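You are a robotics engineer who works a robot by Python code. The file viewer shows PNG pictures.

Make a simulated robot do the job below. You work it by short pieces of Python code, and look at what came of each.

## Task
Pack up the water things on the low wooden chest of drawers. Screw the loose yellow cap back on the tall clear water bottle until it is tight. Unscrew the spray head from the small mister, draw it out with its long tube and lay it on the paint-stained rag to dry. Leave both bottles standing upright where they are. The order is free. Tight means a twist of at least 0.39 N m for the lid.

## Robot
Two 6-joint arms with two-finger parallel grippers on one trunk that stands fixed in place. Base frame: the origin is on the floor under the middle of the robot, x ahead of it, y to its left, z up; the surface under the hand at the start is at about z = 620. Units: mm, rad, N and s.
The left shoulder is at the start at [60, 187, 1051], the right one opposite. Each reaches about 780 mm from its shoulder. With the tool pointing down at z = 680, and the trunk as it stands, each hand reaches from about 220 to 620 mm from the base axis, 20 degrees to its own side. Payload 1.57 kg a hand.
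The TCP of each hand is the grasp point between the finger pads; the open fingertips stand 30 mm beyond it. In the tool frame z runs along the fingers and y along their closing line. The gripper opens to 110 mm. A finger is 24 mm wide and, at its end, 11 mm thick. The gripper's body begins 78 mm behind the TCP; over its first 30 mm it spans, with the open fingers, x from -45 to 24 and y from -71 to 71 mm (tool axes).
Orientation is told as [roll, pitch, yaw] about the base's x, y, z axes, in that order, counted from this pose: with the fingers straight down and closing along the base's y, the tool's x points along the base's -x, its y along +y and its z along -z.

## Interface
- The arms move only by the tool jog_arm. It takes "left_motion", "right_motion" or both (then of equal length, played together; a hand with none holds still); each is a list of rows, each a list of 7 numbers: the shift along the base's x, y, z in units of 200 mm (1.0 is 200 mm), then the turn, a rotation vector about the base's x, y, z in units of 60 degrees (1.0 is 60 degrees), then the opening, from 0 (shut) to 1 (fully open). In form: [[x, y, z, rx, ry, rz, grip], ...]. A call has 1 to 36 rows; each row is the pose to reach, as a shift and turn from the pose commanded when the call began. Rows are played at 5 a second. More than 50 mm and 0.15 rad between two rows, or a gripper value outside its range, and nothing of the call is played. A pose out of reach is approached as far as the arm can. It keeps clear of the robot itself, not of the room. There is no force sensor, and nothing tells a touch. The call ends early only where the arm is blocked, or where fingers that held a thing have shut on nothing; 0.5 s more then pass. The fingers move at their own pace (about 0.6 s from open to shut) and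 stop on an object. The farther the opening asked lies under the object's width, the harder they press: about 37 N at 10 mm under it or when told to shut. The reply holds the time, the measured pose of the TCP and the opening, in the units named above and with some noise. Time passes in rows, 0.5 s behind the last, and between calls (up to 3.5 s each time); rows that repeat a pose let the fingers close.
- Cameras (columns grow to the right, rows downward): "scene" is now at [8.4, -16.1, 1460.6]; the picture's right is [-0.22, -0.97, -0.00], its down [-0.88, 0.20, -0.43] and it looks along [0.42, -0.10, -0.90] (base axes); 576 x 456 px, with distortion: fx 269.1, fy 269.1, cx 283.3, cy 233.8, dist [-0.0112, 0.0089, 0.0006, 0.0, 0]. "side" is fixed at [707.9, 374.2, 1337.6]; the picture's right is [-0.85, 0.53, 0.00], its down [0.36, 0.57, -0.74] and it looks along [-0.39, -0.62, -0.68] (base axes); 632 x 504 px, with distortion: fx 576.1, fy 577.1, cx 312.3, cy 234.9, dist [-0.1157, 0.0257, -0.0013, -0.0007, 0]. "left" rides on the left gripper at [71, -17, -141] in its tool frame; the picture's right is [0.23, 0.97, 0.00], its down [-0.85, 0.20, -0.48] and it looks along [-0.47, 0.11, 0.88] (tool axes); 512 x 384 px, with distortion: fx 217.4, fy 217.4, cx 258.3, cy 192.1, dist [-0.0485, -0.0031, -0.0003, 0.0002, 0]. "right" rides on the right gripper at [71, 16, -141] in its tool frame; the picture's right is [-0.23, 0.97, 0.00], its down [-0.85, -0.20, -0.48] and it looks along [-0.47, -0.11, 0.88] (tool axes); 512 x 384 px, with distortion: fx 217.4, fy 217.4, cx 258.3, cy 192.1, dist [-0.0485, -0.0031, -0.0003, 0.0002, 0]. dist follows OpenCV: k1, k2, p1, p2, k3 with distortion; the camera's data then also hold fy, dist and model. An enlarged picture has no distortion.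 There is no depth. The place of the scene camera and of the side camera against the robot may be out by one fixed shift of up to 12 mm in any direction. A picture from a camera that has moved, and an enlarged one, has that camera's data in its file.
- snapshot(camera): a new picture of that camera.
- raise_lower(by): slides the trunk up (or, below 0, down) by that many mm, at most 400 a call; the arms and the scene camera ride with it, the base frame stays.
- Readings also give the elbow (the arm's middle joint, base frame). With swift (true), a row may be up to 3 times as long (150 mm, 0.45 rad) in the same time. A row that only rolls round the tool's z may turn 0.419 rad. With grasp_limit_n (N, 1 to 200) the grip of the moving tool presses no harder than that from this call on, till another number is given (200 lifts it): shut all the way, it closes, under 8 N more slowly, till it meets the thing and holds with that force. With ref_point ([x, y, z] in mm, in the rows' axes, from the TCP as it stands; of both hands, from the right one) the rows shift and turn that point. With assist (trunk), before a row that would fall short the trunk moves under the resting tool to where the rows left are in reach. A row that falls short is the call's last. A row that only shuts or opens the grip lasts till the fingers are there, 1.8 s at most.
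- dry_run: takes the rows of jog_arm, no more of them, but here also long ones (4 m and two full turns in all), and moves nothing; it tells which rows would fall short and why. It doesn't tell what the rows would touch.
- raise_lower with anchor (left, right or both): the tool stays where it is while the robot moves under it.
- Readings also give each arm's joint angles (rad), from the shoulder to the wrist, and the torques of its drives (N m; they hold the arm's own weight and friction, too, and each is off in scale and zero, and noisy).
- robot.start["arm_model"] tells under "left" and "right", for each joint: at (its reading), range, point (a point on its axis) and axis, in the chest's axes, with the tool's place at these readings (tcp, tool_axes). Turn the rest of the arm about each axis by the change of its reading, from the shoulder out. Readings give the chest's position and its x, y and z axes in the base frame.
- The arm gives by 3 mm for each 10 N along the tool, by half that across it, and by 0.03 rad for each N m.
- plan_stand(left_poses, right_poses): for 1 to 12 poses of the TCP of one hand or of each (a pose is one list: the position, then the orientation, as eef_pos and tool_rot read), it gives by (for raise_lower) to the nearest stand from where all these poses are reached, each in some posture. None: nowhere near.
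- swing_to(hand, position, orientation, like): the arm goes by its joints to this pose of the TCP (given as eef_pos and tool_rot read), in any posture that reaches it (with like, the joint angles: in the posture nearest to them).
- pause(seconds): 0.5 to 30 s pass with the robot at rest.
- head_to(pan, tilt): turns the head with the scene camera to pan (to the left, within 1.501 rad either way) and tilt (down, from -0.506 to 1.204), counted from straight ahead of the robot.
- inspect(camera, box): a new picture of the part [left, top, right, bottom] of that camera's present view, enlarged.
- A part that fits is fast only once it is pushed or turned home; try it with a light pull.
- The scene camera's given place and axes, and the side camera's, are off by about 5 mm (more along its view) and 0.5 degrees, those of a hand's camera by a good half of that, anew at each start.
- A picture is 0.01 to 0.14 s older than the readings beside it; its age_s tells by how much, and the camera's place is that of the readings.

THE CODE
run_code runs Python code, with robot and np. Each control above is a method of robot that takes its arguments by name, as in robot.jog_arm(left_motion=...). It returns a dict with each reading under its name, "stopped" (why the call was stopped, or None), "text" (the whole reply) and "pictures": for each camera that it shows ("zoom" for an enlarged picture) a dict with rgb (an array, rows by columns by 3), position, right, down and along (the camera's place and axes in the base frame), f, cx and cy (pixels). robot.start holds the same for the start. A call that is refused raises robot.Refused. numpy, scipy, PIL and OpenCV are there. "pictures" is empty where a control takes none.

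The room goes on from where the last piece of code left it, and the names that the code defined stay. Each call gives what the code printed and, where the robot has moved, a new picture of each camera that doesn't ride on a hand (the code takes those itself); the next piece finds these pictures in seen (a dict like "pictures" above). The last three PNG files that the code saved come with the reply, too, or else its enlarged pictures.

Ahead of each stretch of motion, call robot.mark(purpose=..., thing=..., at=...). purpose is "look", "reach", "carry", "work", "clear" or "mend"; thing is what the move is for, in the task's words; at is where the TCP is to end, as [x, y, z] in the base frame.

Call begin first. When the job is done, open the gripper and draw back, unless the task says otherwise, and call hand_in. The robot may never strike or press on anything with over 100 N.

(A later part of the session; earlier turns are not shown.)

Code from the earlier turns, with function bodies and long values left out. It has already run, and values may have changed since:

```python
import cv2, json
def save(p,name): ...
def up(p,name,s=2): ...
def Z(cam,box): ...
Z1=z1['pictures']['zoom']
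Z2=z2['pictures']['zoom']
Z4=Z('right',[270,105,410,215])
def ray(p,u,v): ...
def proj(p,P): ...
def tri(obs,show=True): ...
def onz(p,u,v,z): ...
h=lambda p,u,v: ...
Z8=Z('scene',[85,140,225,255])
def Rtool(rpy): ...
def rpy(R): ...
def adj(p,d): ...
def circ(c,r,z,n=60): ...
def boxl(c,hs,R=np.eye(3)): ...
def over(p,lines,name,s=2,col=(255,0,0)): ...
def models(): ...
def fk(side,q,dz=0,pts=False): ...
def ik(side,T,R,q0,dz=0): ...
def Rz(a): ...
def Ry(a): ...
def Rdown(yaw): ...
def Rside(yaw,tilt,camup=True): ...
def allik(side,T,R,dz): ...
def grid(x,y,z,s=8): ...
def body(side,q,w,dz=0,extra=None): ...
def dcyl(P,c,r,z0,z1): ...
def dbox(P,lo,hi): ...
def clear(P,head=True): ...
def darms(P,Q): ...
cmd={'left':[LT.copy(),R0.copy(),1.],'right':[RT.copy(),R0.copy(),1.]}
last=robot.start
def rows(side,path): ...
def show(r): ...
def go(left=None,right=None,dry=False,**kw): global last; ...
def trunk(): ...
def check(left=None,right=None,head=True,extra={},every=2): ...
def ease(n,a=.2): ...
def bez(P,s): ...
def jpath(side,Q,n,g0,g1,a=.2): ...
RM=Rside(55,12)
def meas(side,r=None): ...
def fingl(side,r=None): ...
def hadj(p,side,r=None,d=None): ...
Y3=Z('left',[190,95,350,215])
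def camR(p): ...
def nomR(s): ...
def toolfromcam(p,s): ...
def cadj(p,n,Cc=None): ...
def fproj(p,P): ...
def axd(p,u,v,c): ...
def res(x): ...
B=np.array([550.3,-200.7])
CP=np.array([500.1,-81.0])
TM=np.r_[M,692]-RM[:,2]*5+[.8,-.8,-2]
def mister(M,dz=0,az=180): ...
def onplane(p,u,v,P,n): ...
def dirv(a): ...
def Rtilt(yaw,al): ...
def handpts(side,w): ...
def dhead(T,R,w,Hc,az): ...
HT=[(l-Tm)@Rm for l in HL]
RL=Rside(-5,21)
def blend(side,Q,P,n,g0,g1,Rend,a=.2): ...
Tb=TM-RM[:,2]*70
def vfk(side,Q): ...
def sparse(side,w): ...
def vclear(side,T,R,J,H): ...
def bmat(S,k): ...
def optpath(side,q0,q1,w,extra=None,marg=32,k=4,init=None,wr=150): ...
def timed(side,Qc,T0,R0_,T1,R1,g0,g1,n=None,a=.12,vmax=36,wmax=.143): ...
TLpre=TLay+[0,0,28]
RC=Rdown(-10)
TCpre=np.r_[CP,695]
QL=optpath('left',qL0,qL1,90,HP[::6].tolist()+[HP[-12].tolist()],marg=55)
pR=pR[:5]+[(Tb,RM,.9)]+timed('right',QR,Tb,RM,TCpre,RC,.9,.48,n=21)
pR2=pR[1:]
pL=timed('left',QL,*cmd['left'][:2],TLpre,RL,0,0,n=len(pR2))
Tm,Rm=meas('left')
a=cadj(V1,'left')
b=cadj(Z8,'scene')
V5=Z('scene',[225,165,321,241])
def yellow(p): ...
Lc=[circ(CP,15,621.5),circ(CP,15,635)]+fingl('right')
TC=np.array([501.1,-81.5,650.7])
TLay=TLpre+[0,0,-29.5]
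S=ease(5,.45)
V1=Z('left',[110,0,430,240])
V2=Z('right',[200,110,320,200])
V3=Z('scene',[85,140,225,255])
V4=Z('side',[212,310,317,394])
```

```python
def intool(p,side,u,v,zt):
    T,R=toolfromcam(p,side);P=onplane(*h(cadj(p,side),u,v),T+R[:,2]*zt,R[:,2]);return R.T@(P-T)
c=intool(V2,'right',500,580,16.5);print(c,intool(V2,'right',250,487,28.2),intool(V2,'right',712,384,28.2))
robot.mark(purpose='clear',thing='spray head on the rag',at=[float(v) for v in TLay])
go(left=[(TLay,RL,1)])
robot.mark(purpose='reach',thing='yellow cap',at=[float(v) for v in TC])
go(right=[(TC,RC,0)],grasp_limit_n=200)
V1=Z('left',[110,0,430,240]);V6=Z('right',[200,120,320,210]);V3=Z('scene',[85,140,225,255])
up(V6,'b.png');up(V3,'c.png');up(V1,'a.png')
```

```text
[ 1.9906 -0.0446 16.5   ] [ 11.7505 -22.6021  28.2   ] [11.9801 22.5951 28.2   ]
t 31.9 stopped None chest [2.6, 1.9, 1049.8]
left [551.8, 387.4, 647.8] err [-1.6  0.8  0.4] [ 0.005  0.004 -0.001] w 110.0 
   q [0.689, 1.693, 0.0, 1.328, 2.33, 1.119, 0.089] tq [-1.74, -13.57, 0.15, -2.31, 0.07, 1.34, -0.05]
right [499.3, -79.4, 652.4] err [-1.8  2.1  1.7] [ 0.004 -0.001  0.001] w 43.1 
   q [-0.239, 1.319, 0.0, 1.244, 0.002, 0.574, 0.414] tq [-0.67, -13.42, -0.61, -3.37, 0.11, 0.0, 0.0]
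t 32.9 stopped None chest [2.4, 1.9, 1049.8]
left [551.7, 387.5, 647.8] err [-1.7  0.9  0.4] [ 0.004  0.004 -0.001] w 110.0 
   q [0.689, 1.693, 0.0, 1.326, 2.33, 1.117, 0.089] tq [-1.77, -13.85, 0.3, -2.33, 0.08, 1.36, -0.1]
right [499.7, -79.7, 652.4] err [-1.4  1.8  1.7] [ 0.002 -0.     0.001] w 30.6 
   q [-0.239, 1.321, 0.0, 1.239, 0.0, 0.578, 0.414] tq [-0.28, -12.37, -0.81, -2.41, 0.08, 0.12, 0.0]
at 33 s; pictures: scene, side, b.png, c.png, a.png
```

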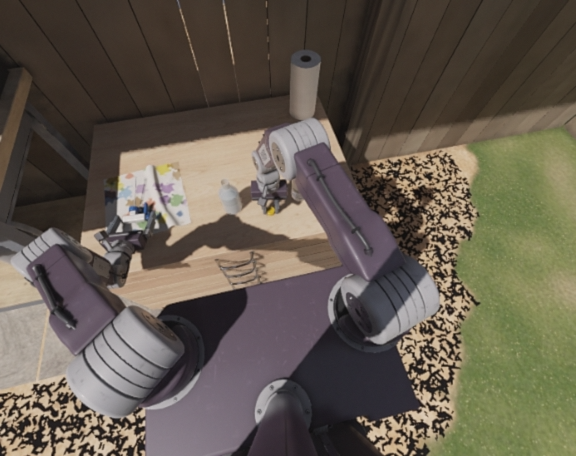

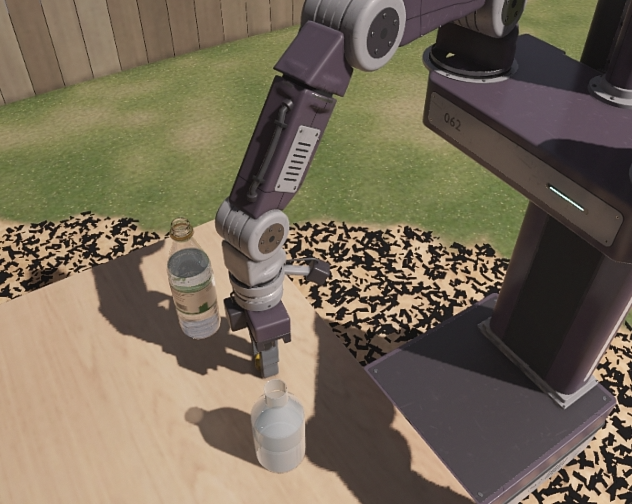

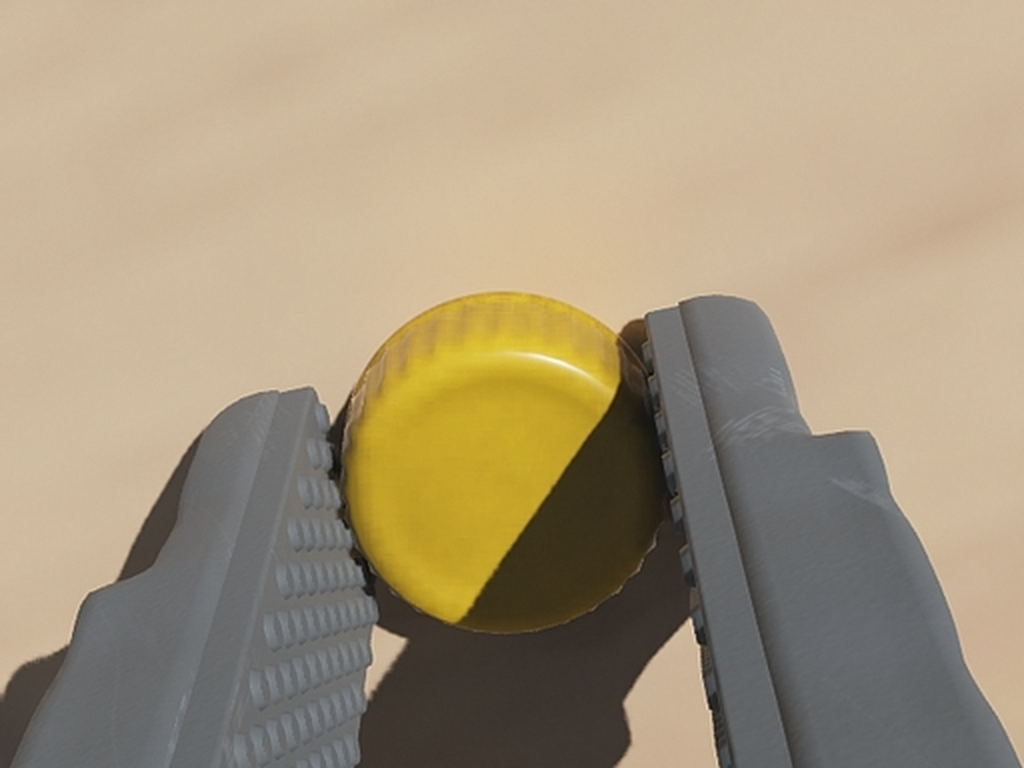

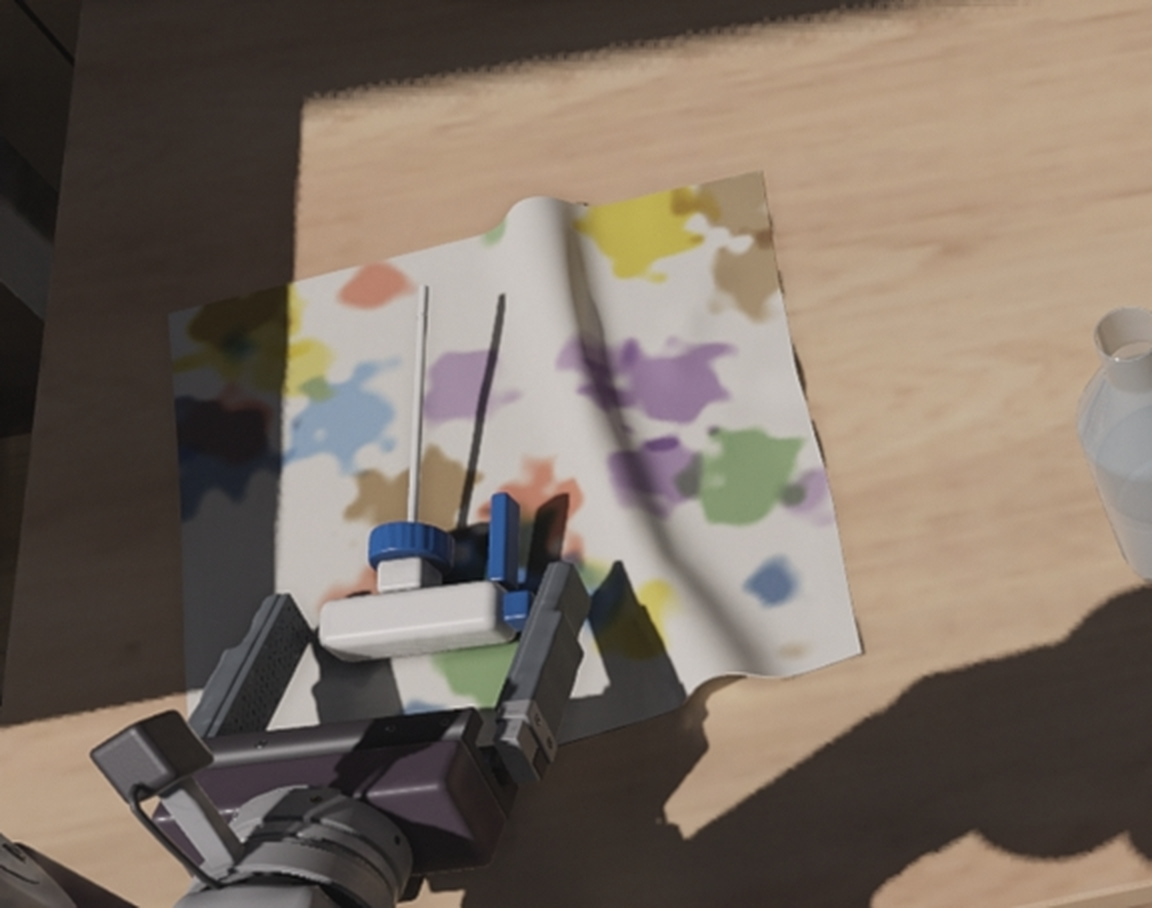

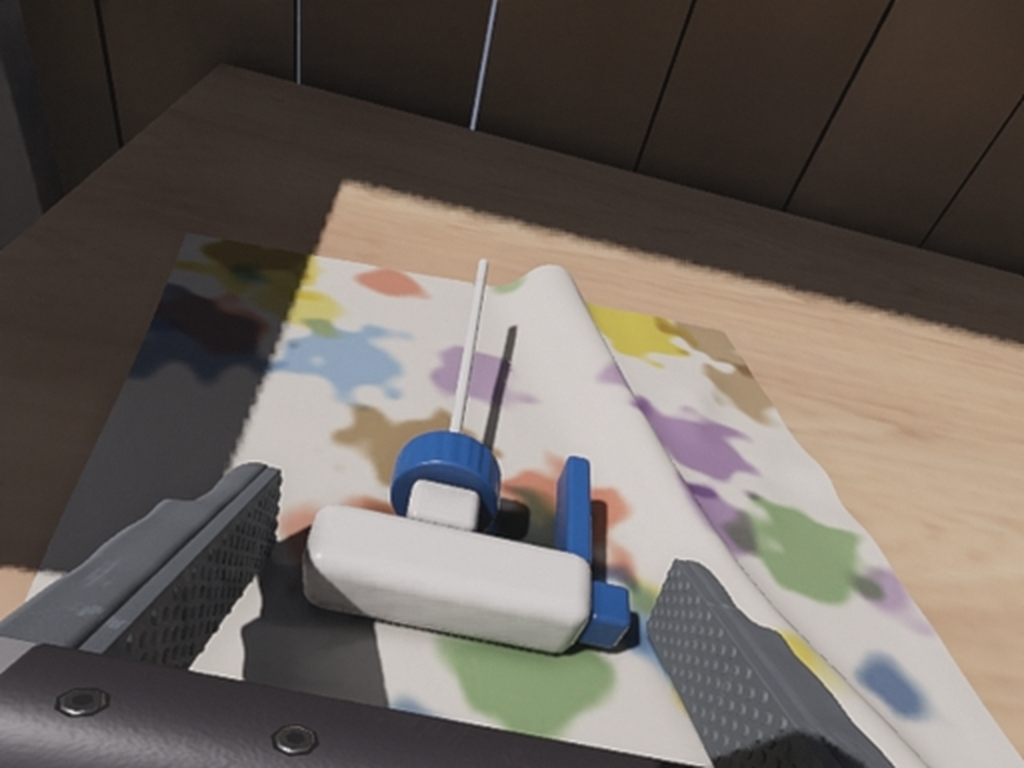

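```python
RB=Rside(-55,4);TB=np.r_[B,738]-RB[:,2]*5+[1.2,-.7,-1];TBpre=TB-RB[:,2]*80
Tl1=TLay-RL[:,2]*32+[0,0,14]
qa,e=ik('left',Tl1,RL,last['left_joint angles']);qb,e2=ik('left',TBpre,RB,[-.4,1.6,0,1.4,2.5,1.2,.1]);print(qa,qb,e,e2,ik('left',TB,RB,qb))
QL=optpath('left',qa,qb,110,marg=45,init=np.array([0,-.3,0,.6,0,0,0]))
pL=[(TLay-RL[:,2]*6+[0,0,3],RL,1),(TLay-RL[:,2]*18+[0,0,8],RL,1),(Tl1,RL,1)]+timed('left',QL,Tl1,RL,TBpre,RB,1,.92,n=21,a=.12)
n=len(pL)
CO=np.array([1.6,0,0]);OFFR=np.array([1.5,-1.5,-2])
def capT(c,z,yaw): return np.r_[c,z]-Rdown(yaw)@CO+OFFR
Y0=164;TBa=capT(B,878,Y0)
nr=20
pR=[(bez([TC,TC+[0,0,150],TC+[0,-10,300],TBa+[0,0,50],TBa],s),Rdown(-10+(Y0+10)*np.clip((s-.12)/.88,0,1)),0) for s in ease(nr,.2)]
pR=[(bez([TC,TC+[0,0,150],TC+[0,-10,300],TBa+[0,0,50],TBa],s),Rdown(-10+(Y0+10)*u),0) for s,u in zip(ease(n,.2),ease(n,.12))]
check(pL,pR,head=False,extra={'right':np.vstack([circ([0,0],15.5,31,12)])})
go(pL,pR,dry=True);
```

```text
[0.7508 1.599  0.     1.517  2.296  1.1872 0.0205] [-0.3796  1.6005  0.      1.5055  2.5596  1.4713  0.0196] 2.1084694007053167e-12 2.9035103450315126e-13 (array([-0.4903,  1.7106,  0.    ,  1.08  ,  2.6338,  1.1903,  0.1684]), np.float64(2.763247779149656e-13))
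cost 8216.089326806177
left len 587.0 rot 1.17 min rows 18
0  l [548, 387, 653] [0.7, 1.68, 1.35, 2.32, 1.13, 0.09] e0 [485, 234, 10, 384] r [501, -82, 658] [-0.23, 1.31, 1.23, -0.0, 0.59, 0.36] e0 [27, 38, 7, -5] arms 240
2  l [524, 389, 673] [0.75, 1.59, 1.52, 2.3, 1.19, 0.02] e0 [488, 238, 30, 385] r [501, -82, 692] [-0.23, 1.21, 1.31, -0.0, 0.62, 0.13] e0 [26, 50, 40, 26] arms 241
4  l [515, 357, 682] [0.73, 1.56, 1.62, 2.26, 1.23, -0.02] e0 [457, 206, 39, 355] r [502, -84, 744] [-0.23, 1.07, 1.38, -0.0, 0.7, -0.15] e0 [42, 77, 93, 79] arms 242
6  l [498, 301, 697] [0.68, 1.49, 1.79, 2.19, 1.27, -0.08] e0 [400, 152, 52, 299] r [504, -90, 795] [-0.21, 0.95, 1.4, -0.0, 0.79, -0.44] e0 [48, 103, 143, 129] arms 244
8  l [479, 245, 713] [0.62, 1.41, 1.94, 2.14, 1.27, -0.13] e0 [348, 109, 66, 250] r [508, -100, 838] [-0.19, 0.86, 1.38, -0.0, 0.9, -0.74] e0 [70, 127, 186, 172] arms 246
10  l [458, 190, 731] [0.53, 1.34, 2.08, 2.12, 1.28, -0.17] e0 [302, 88, 81, 211] r [513, -115, 871] [-0.16, 0.81, 1.34, -0.0, 0.99, -1.05] e0 [59, 150, 220, 206] arms 247
12  l [437, 135, 749] [0.41, 1.29, 2.2, 2.12, 1.3, -0.19] e0 [263, 89, 97, 186] r [520, -132, 894] [-0.12, 0.79, 1.28, -0.0, 1.07, -1.37] e0 [49, 175, 243, 230] arms 231
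14  l [418, 79, 765] [0.26, 1.24, 2.29, 2.16, 1.35, -0.2] e0 [230, 55, 113, 176] r [529, -152, 906] [-0.08, 0.8, 1.21, -0.0, 1.13, -1.69] e0 [44, 197, 255, 245] arms 220
16  l [410, 20, 774] [0.05, 1.24, 2.3, 2.25, 1.42, -0.18] e0 [196, 49, 122, 152] r [537, -171, 909] [-0.03, 0.83, 1.15, -0.0, 1.17, -2.01] e0 [41, 214, 257, 252] arms 205
18  l [426, -38, 768] [-0.15, 1.31, 2.15, 2.38, 1.5, -0.13] e0 [148, 57, 121, 115] r [544, -188, 902] [0.0, 0.86, 1.1, -0.0, 1.18, -2.32] e0 [34, 226, 250, 251] arms 179
20  l [459, -88, 755] [-0.29, 1.43, 1.89, 2.48, 1.52, -0.06] e0 [89, 57, 106, 100] r [549, -199, 888] [0.02, 0.9, 1.08, -0.0, 1.16, -2.62] e0 [21, 231, 237, 243] arms 143
22  l [495, -125, 744] [-0.37, 1.57, 1.58, 2.55, 1.48, 0.01] e0 [48, 48, 87, 83] r [550, -202, 878] [0.03, 0.92, 1.08, -0.0, 1.14, -2.85] e0 [11, 230, 227, 235] arms 114
23  l [503, -132, 743] [-0.38, 1.59, 1.51, 2.56, 1.47, 0.02] e0 [41, 45, 83, 76] r [550, -202, 876] [0.03, 0.93, 1.08, -0.0, 1.13, -2.89] e0 [8, 229, 224, 233] arms 108
max step [np.float64(30.626963724919182), 0.1385497923477418]
every row is in reach
at 33 s; pictures: scene, side
```

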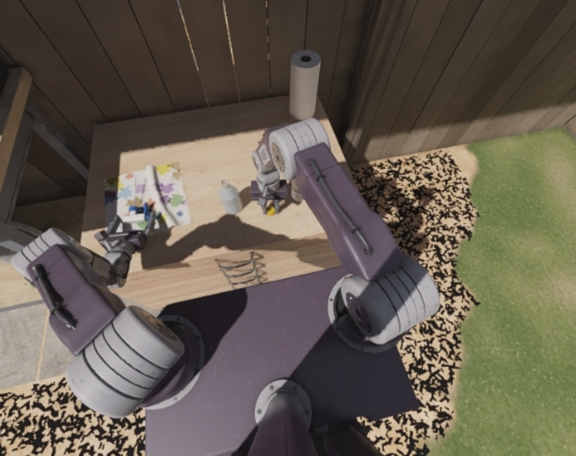

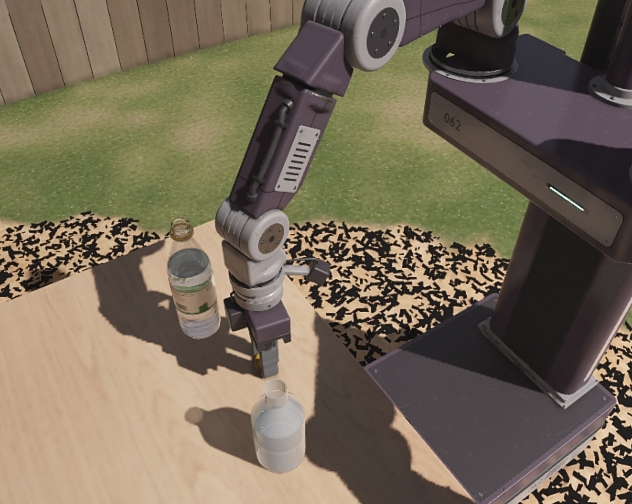

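```python
Tl1=TLay-RL[:,2]*32+[0,0,22];qa,e=ik('left',Tl1,RL,last['left_joint angles'])
QL=optpath('left',qa,qb,110,marg=45,init=np.array([0,-.3,0,.6,0,0,0]))
pL=[(TLay-RL[:,2]*6+[0,0,4],RL,1),(TLay-RL[:,2]*18+[0,0,12],RL,1),(Tl1,RL,1)]+timed('left',QL,Tl1,RL,TBpre,RB,1,.92,n=21,a=.14)
pR=[(bez([TC,TC+[0,0,130],TC+[0,-10,280],TBa+[0,0,35],TBa],s),Rdown(-10+(Y0+10)*u),0) for s,u in zip(ease(n,.2),ease(n,.12))]
robot.mark(purpose='carry',thing='yellow cap to the tall water bottle',at=[float(v) for v in TBa])
go(pL,pR)
st4=last
def bottle(B): return [circ(B,31,628),circ(B,31,755),circ(B,12.7,834),circ(B,16.5,819)]
W1=Z('left',[130,0,450,240]);W2=Z('right',[200,120,320,210]);W3=Z('side',[125,175,245,271]);W4=Z('left',[240,0,360,90])
L=bottle(B)
over(cadj(W1,'left'),L,'a.png');over(cadj(W2,'right'),L[2:],'b.png');over(cadj(W3,'side'),L,'c.png')
```

```text
cost 8045.4911200053
left len 586.0 rot 1.06 min rows 19
t 38.8 stopped None chest [2.4, 0.4, 1050.3]
left [501.7, -131.5, 740.9] err [-1.2  0.4 -2. ] [ 0.    -0.002  0.   ] w 101.0 
   q [-0.379, 1.6, 0.0, 1.515, 2.559, 1.482, 0.01] tq [-1.41, -13.38, 0.03, -2.21, -0.09, 1.46, -0.06]
right [549.3, -202.2, 879.3] err [-1.  -0.4  3.3] [-0.002  0.001 -0.002] w 30.6 
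   q [0.024, 0.913, 0.0, 1.096, -0.002, 1.133, -2.883] tq [-0.9, -12.26, -0.96, -4.43, -0.01, 0.08, 0.04]
at 39 s; pictures: scene, side, a.png, b.png, c.png
```

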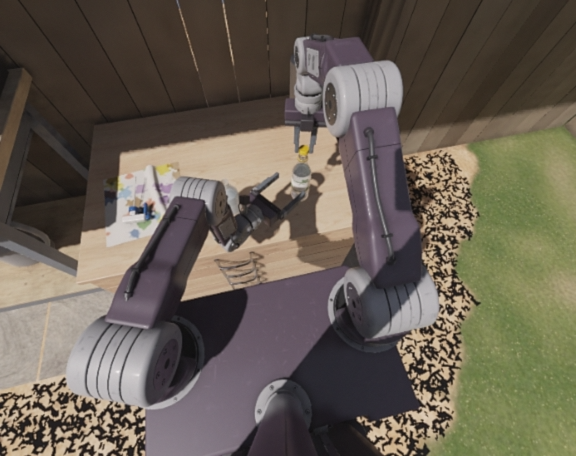

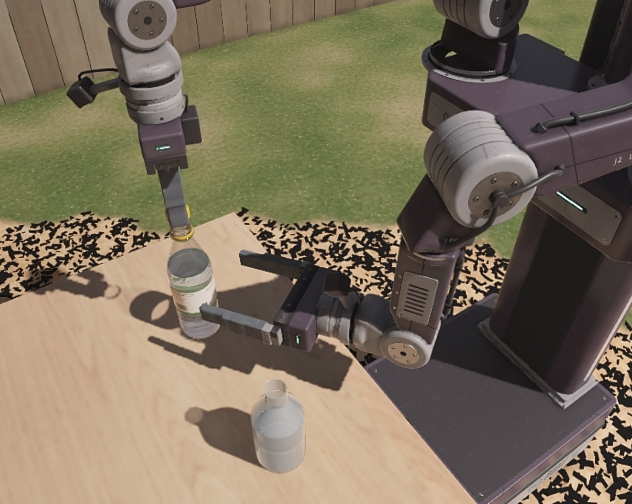

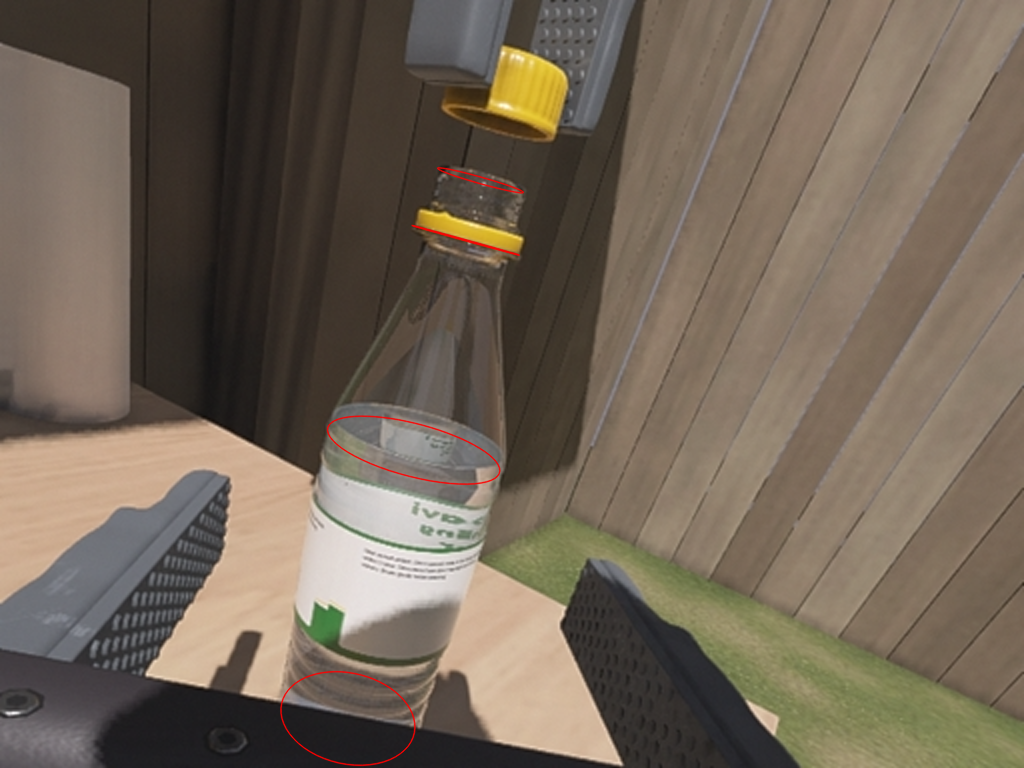

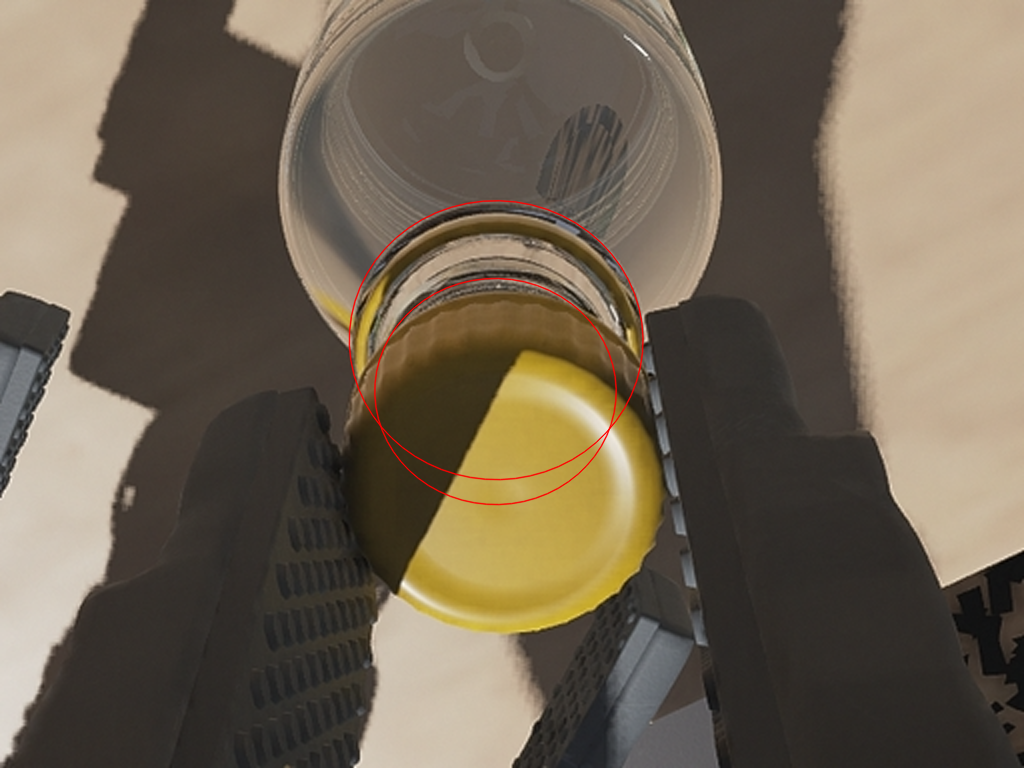

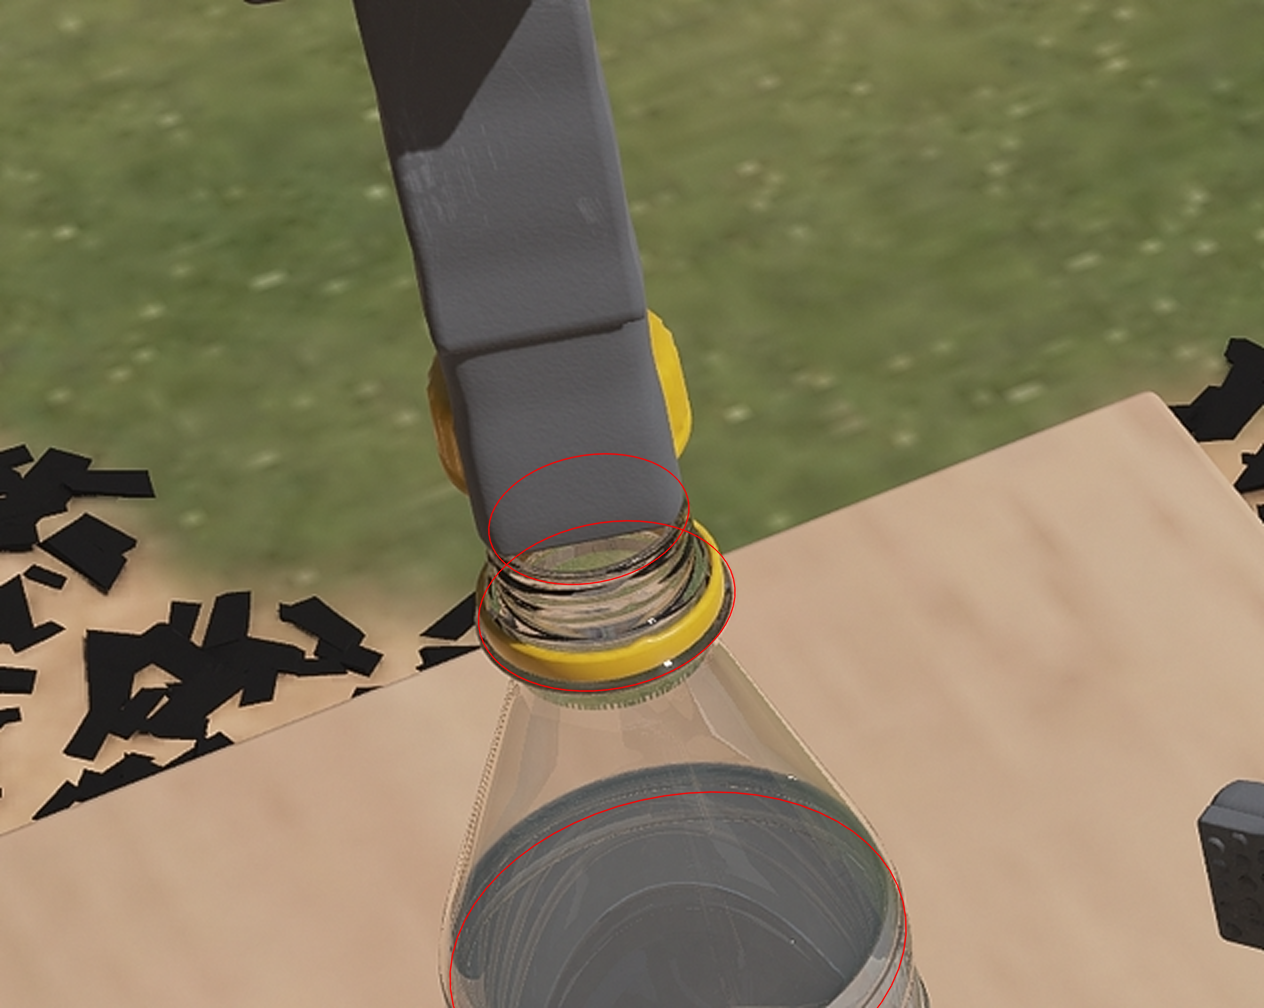

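```python
T,R=toolfromcam(W1,'left');o=R.T@(np.r_[B,738]-T);print('bottle in left tool',o)
TB=TB+RB[:,1]*np.clip(o[1],-2,2)
pL=[(bez([TBpre,TB],s),RB,.92-.14*s**2) for s in ease(6,.4)]+[(TB,RB,0)]
robot.mark(purpose='reach',thing='tall clear water bottle',at=[float(v) for v in TB])
go(pL,grasp_limit_n=30)
W5=Z('left',[230,0,390,120]);W6=Z('right',[200,120,320,210]);W7=Z('side',[125,175,245,271]);W8=Z('scene',[255,125,351,201])
up(W5,'a.png');up(W6,'b.png');up(W8,'c.png')
```

```text
bottle in left tool [ 1.6943 -0.6239 84.2968]
t 41.7 stopped None chest [2.3, 0.0, 1050.3]
left [548.6, -196.0, 737.7] err [-0.6  1.   0.4] [-0.003 -0.001  0.003] w 60.7 
   q [-0.49, 1.7, 0.0, 1.105, 2.639, 1.208, 0.161] tq [-0.66, -13.99, 0.14, -3.43, 0.26, 1.3, -0.06]
right [549.3, -202.5, 879.3] err [-1.  -0.7  3.3] [-0.002 -0.    -0.002] w 30.6 
   q [0.024, 0.913, 0.0, 1.096, -0.002, 1.133, -2.883] tq [-0.98, -12.56, -0.93, -4.33, 0.06, 0.04, 0.01]
at 42 s; pictures: scene, side, a.png, b.png, c.png
```

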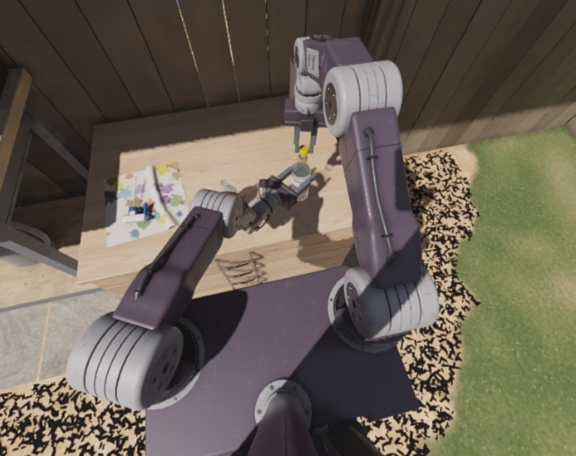

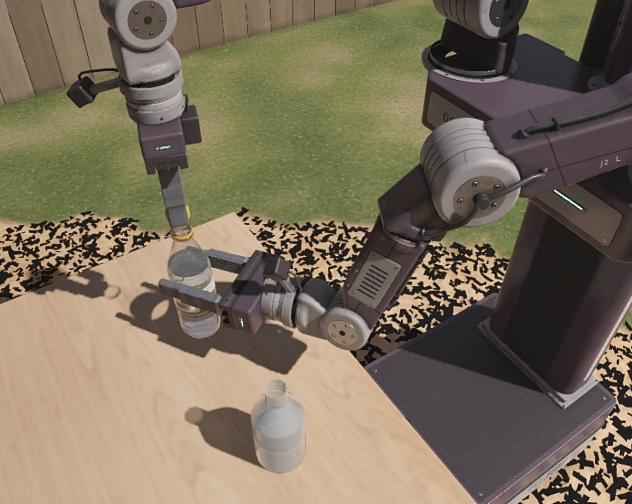

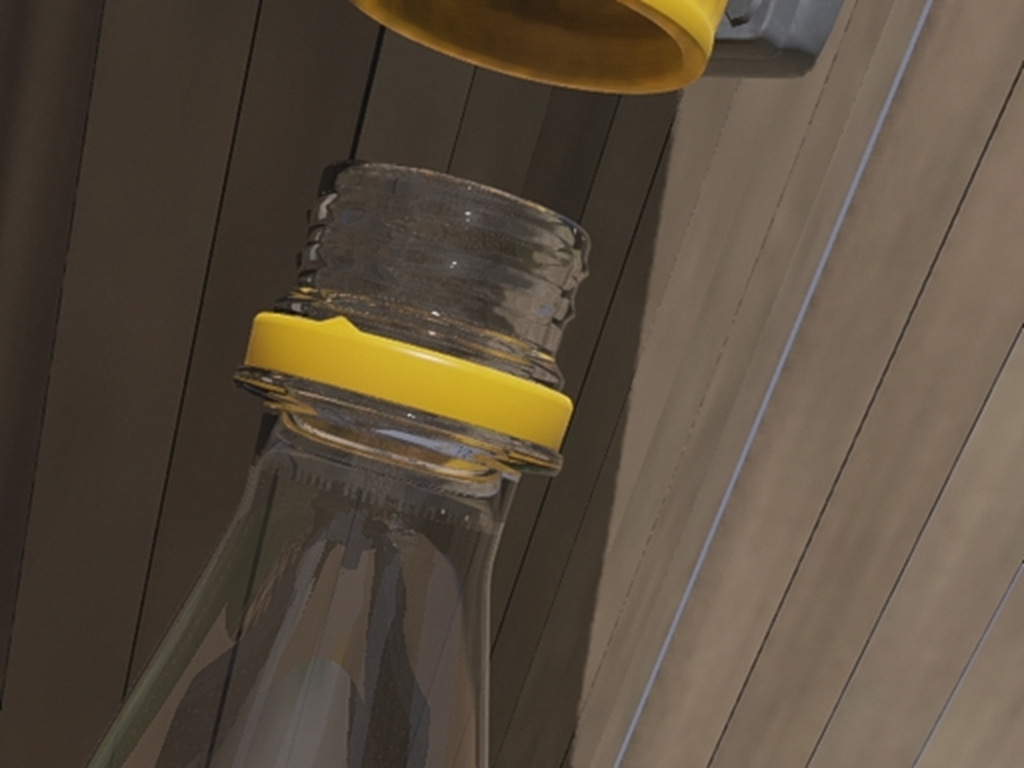

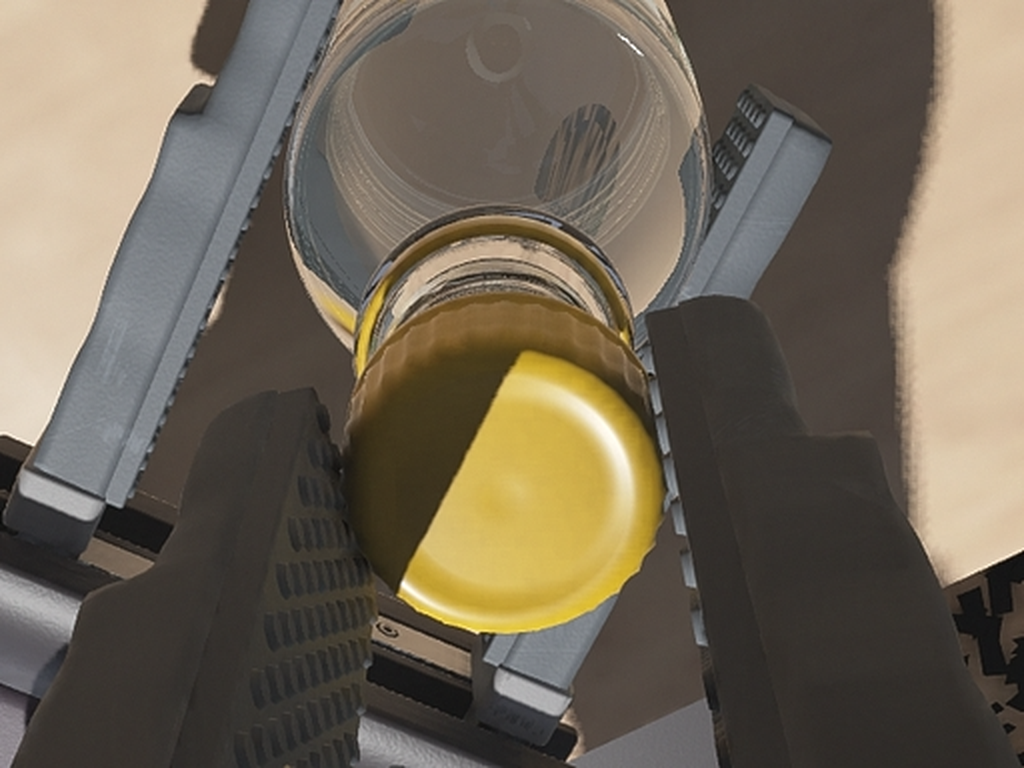

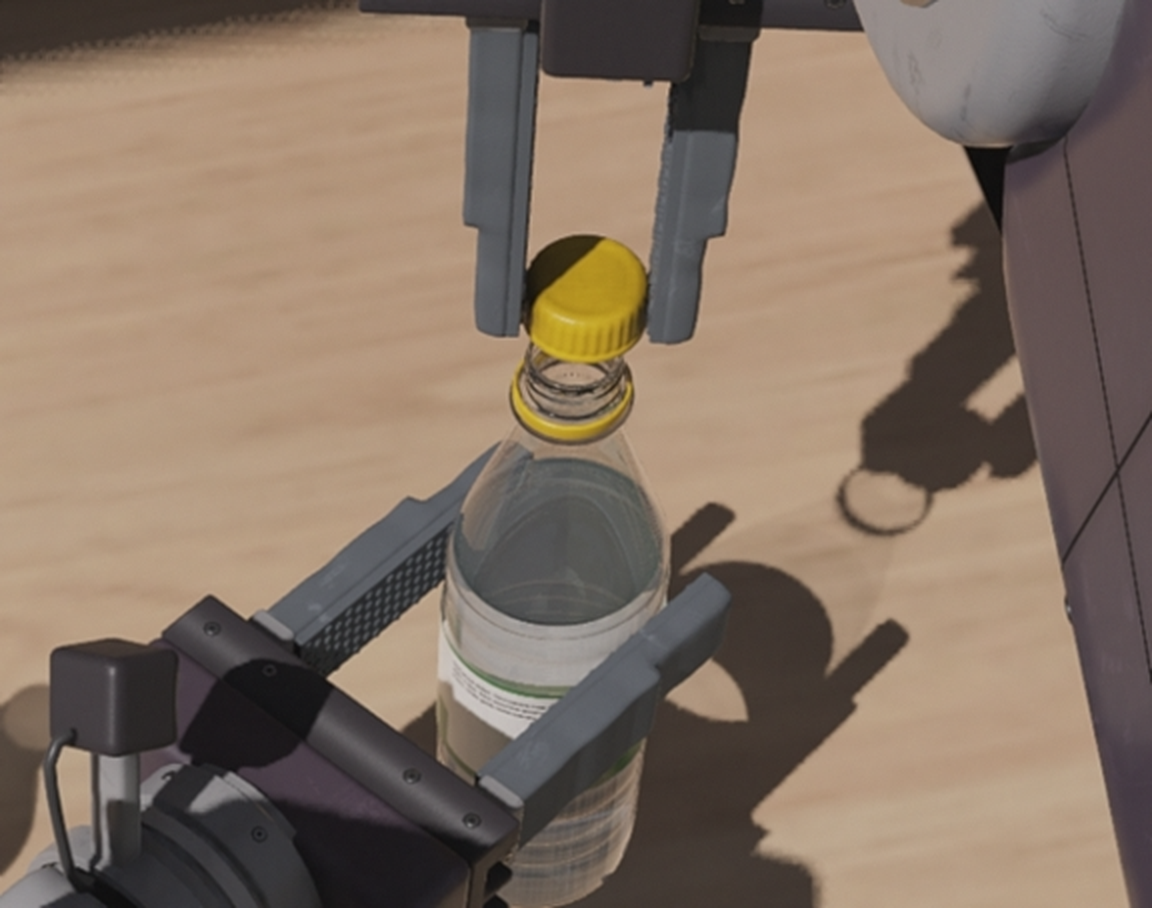

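```python
def lat(p,n,a,b):
    p=cadj(p,n);out=[]
    for u,v in(a,b):
        o,d=ray(*h(p,u,v));nn=np.array([-d[1],d[0]]);nn/=np.linalg.norm(nn);out.append(((o[:2]-B)@nn,nn))
    return (out[0][0]+out[1][0])/2,abs(out[0][0]-out[1][0])/2,(out[0][1]+out[1][1])/2
A_=[];b_=[]
for p,n_,cap,ring in((W8,'scene',((524,315),(650,290)),((510,395),(634,395))),(W3,'side',((428,400),(691,400)),((476,615),(735,590))),(W1,'left',((443,100),(564,105)),((417,217),(522,245)))):
    c1=lat(p,n_,*cap);c2=lat(p,n_,*ring);print(n_,c1,c2);A_.append(c1[2]);b_.append(c1[0]-c2[0])
dxy=np.linalg.lstsq(np.array(A_),np.array(b_),rcond=None)[0];print(dxy,np.array(A_)@dxy-b_)
p5=cadj(W5,'left');print(lat(W5,'left',(250,340),(567,425)),lat(W5,'left',(722,20),(722,20)))
def zat(p,u,v,c=None):
    c=B if c is None else c
    o,d=ray(*h(p,u,v));return onplane(*h(p,u,v),np.r_[c,0],np.r_[d[:2],0]).round(1)
print('neck top',zat(p5,328,167),zat(p5,590,232),'ring top',zat(p5,255,316),zat(p5,573,404),'cap bottom',zat(p5,709,63))
over(p5,[circ(B+dxy,15.5,848),circ(B,12.7,834),circ(B,15.7,823.5)],'a.png')
over(cadj(W6,'right'),[circ(B+dxy,15.5,848),circ(B+dxy,15.5,861),circ(B,16.5,818.5)],'b.png')
```

```text
scene (np.float64(-0.680454863941641), np.float64(15.235587568957452), array([0.3237, 0.9458])) (np.float64(0.8317350512124788), np.float64(15.863394889234321), array([0.3212, 0.9466]))
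side (np.float64(0.4214415933767022), np.float64(15.87196877341907), array([ 0.9638, -0.2653])) (np.float64(0.0063982309138825855), np.float64(16.447742295019637), array([ 0.9636, -0.266 ]))
left (np.float64(-1.0758583420564856), np.float64(16.014073449824544), array([0.8596, 0.5058])) (np.float64(-0.635817223387547), np.float64(16.04849628133763), array([0.8586, 0.5075]))
[ 0.1475 -1.5027] [ 0.1387  0.1258 -0.1933]
(np.float64(-1.4045787870548523), np.float64(15.379762383308453), array([0.8783, 0.4656])) (np.float64(-18.093450086257867), np.float64(0.0), array([0.9326, 0.3608]))
neck top [ 559.1 -195.   834.4] [ 538.1 -205.9  834.9] ring top [ 561.9 -192.8  822.5] [ 534.8 -206.9  822.5] cap bottom [ 533.3 -207.3  847.2]
at 42 s; pictures: a.png, b.png
```

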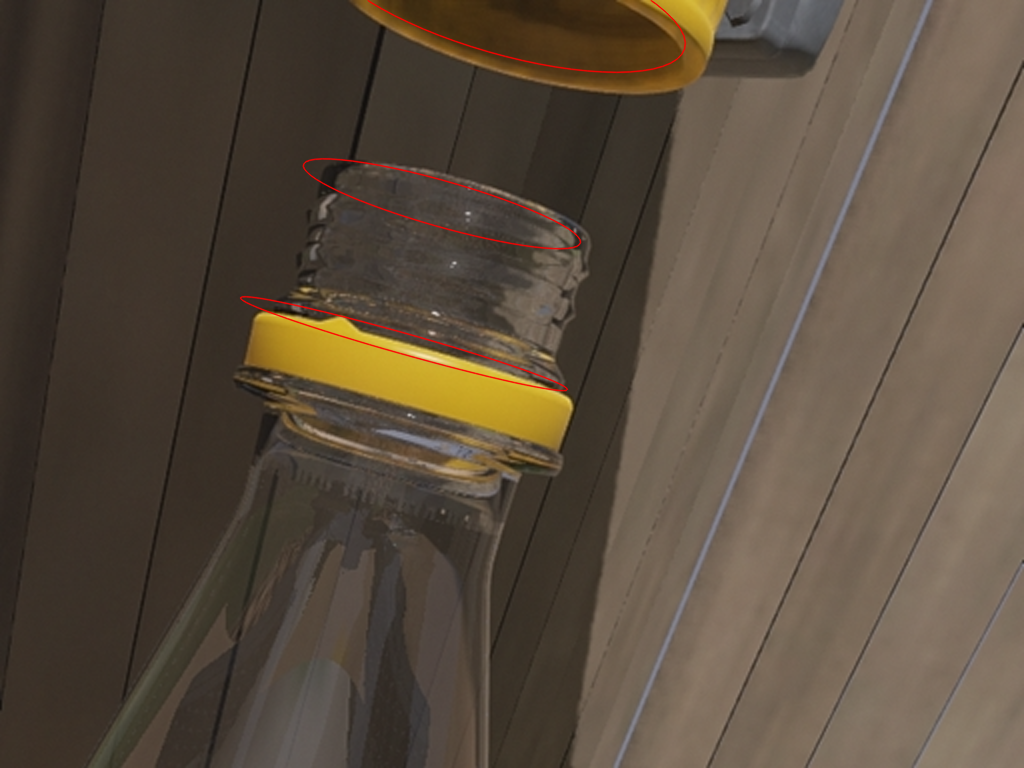

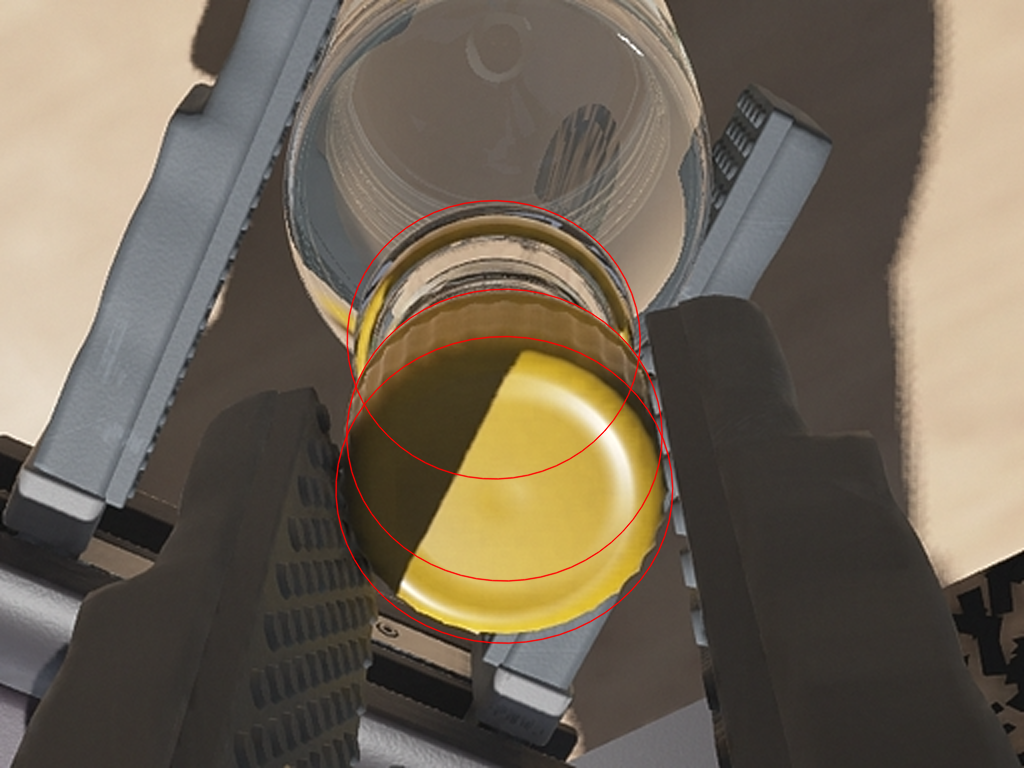

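```python
Bc=B+[.3,1.5]
robot.mark(purpose='carry',thing='yellow cap onto the tall water bottle',at=[float(v) for v in capT(Bc,856,Y0)])
go(right=[(capT(Bc,873,Y0),Rdown(Y0),0),(capT(Bc,867.5,Y0),Rdown(Y0),0)])
W5=Z('left',[230,0,390,120]);W7=Z('side',[125,175,245,271]);W8=Z('scene',[255,125,351,201])
up(W5,'a.png');up(W7,'b.png');up(W8,'c.png')
```

```text
t 42.6 stopped None chest [2.2, 0.0, 1050.3]
left [548.6, -195.8, 737.7] err [-0.6  1.2  0.4] [-0.003 -0.001  0.002] w 60.6 
   q [-0.489, 1.702, 0.0, 1.103, 2.637, 1.208, 0.161] tq [-1.04, -15.02, -0.01, -2.84, 0.36, 1.06, -0.12]
right [549.0, -198.1, 868.0] err [-1.6  2.2  2.5] [-0.002 -0.    -0.002] w 30.6 
   q [0.023, 0.922, 0.0, 1.119, -0.002, 1.1, -2.882] tq [-0.27, -12.6, -0.37, -4.57, 0.09, -0.05, -0.07]
at 43 s; pictures: scene, side, a.png, b.png, c.png
```

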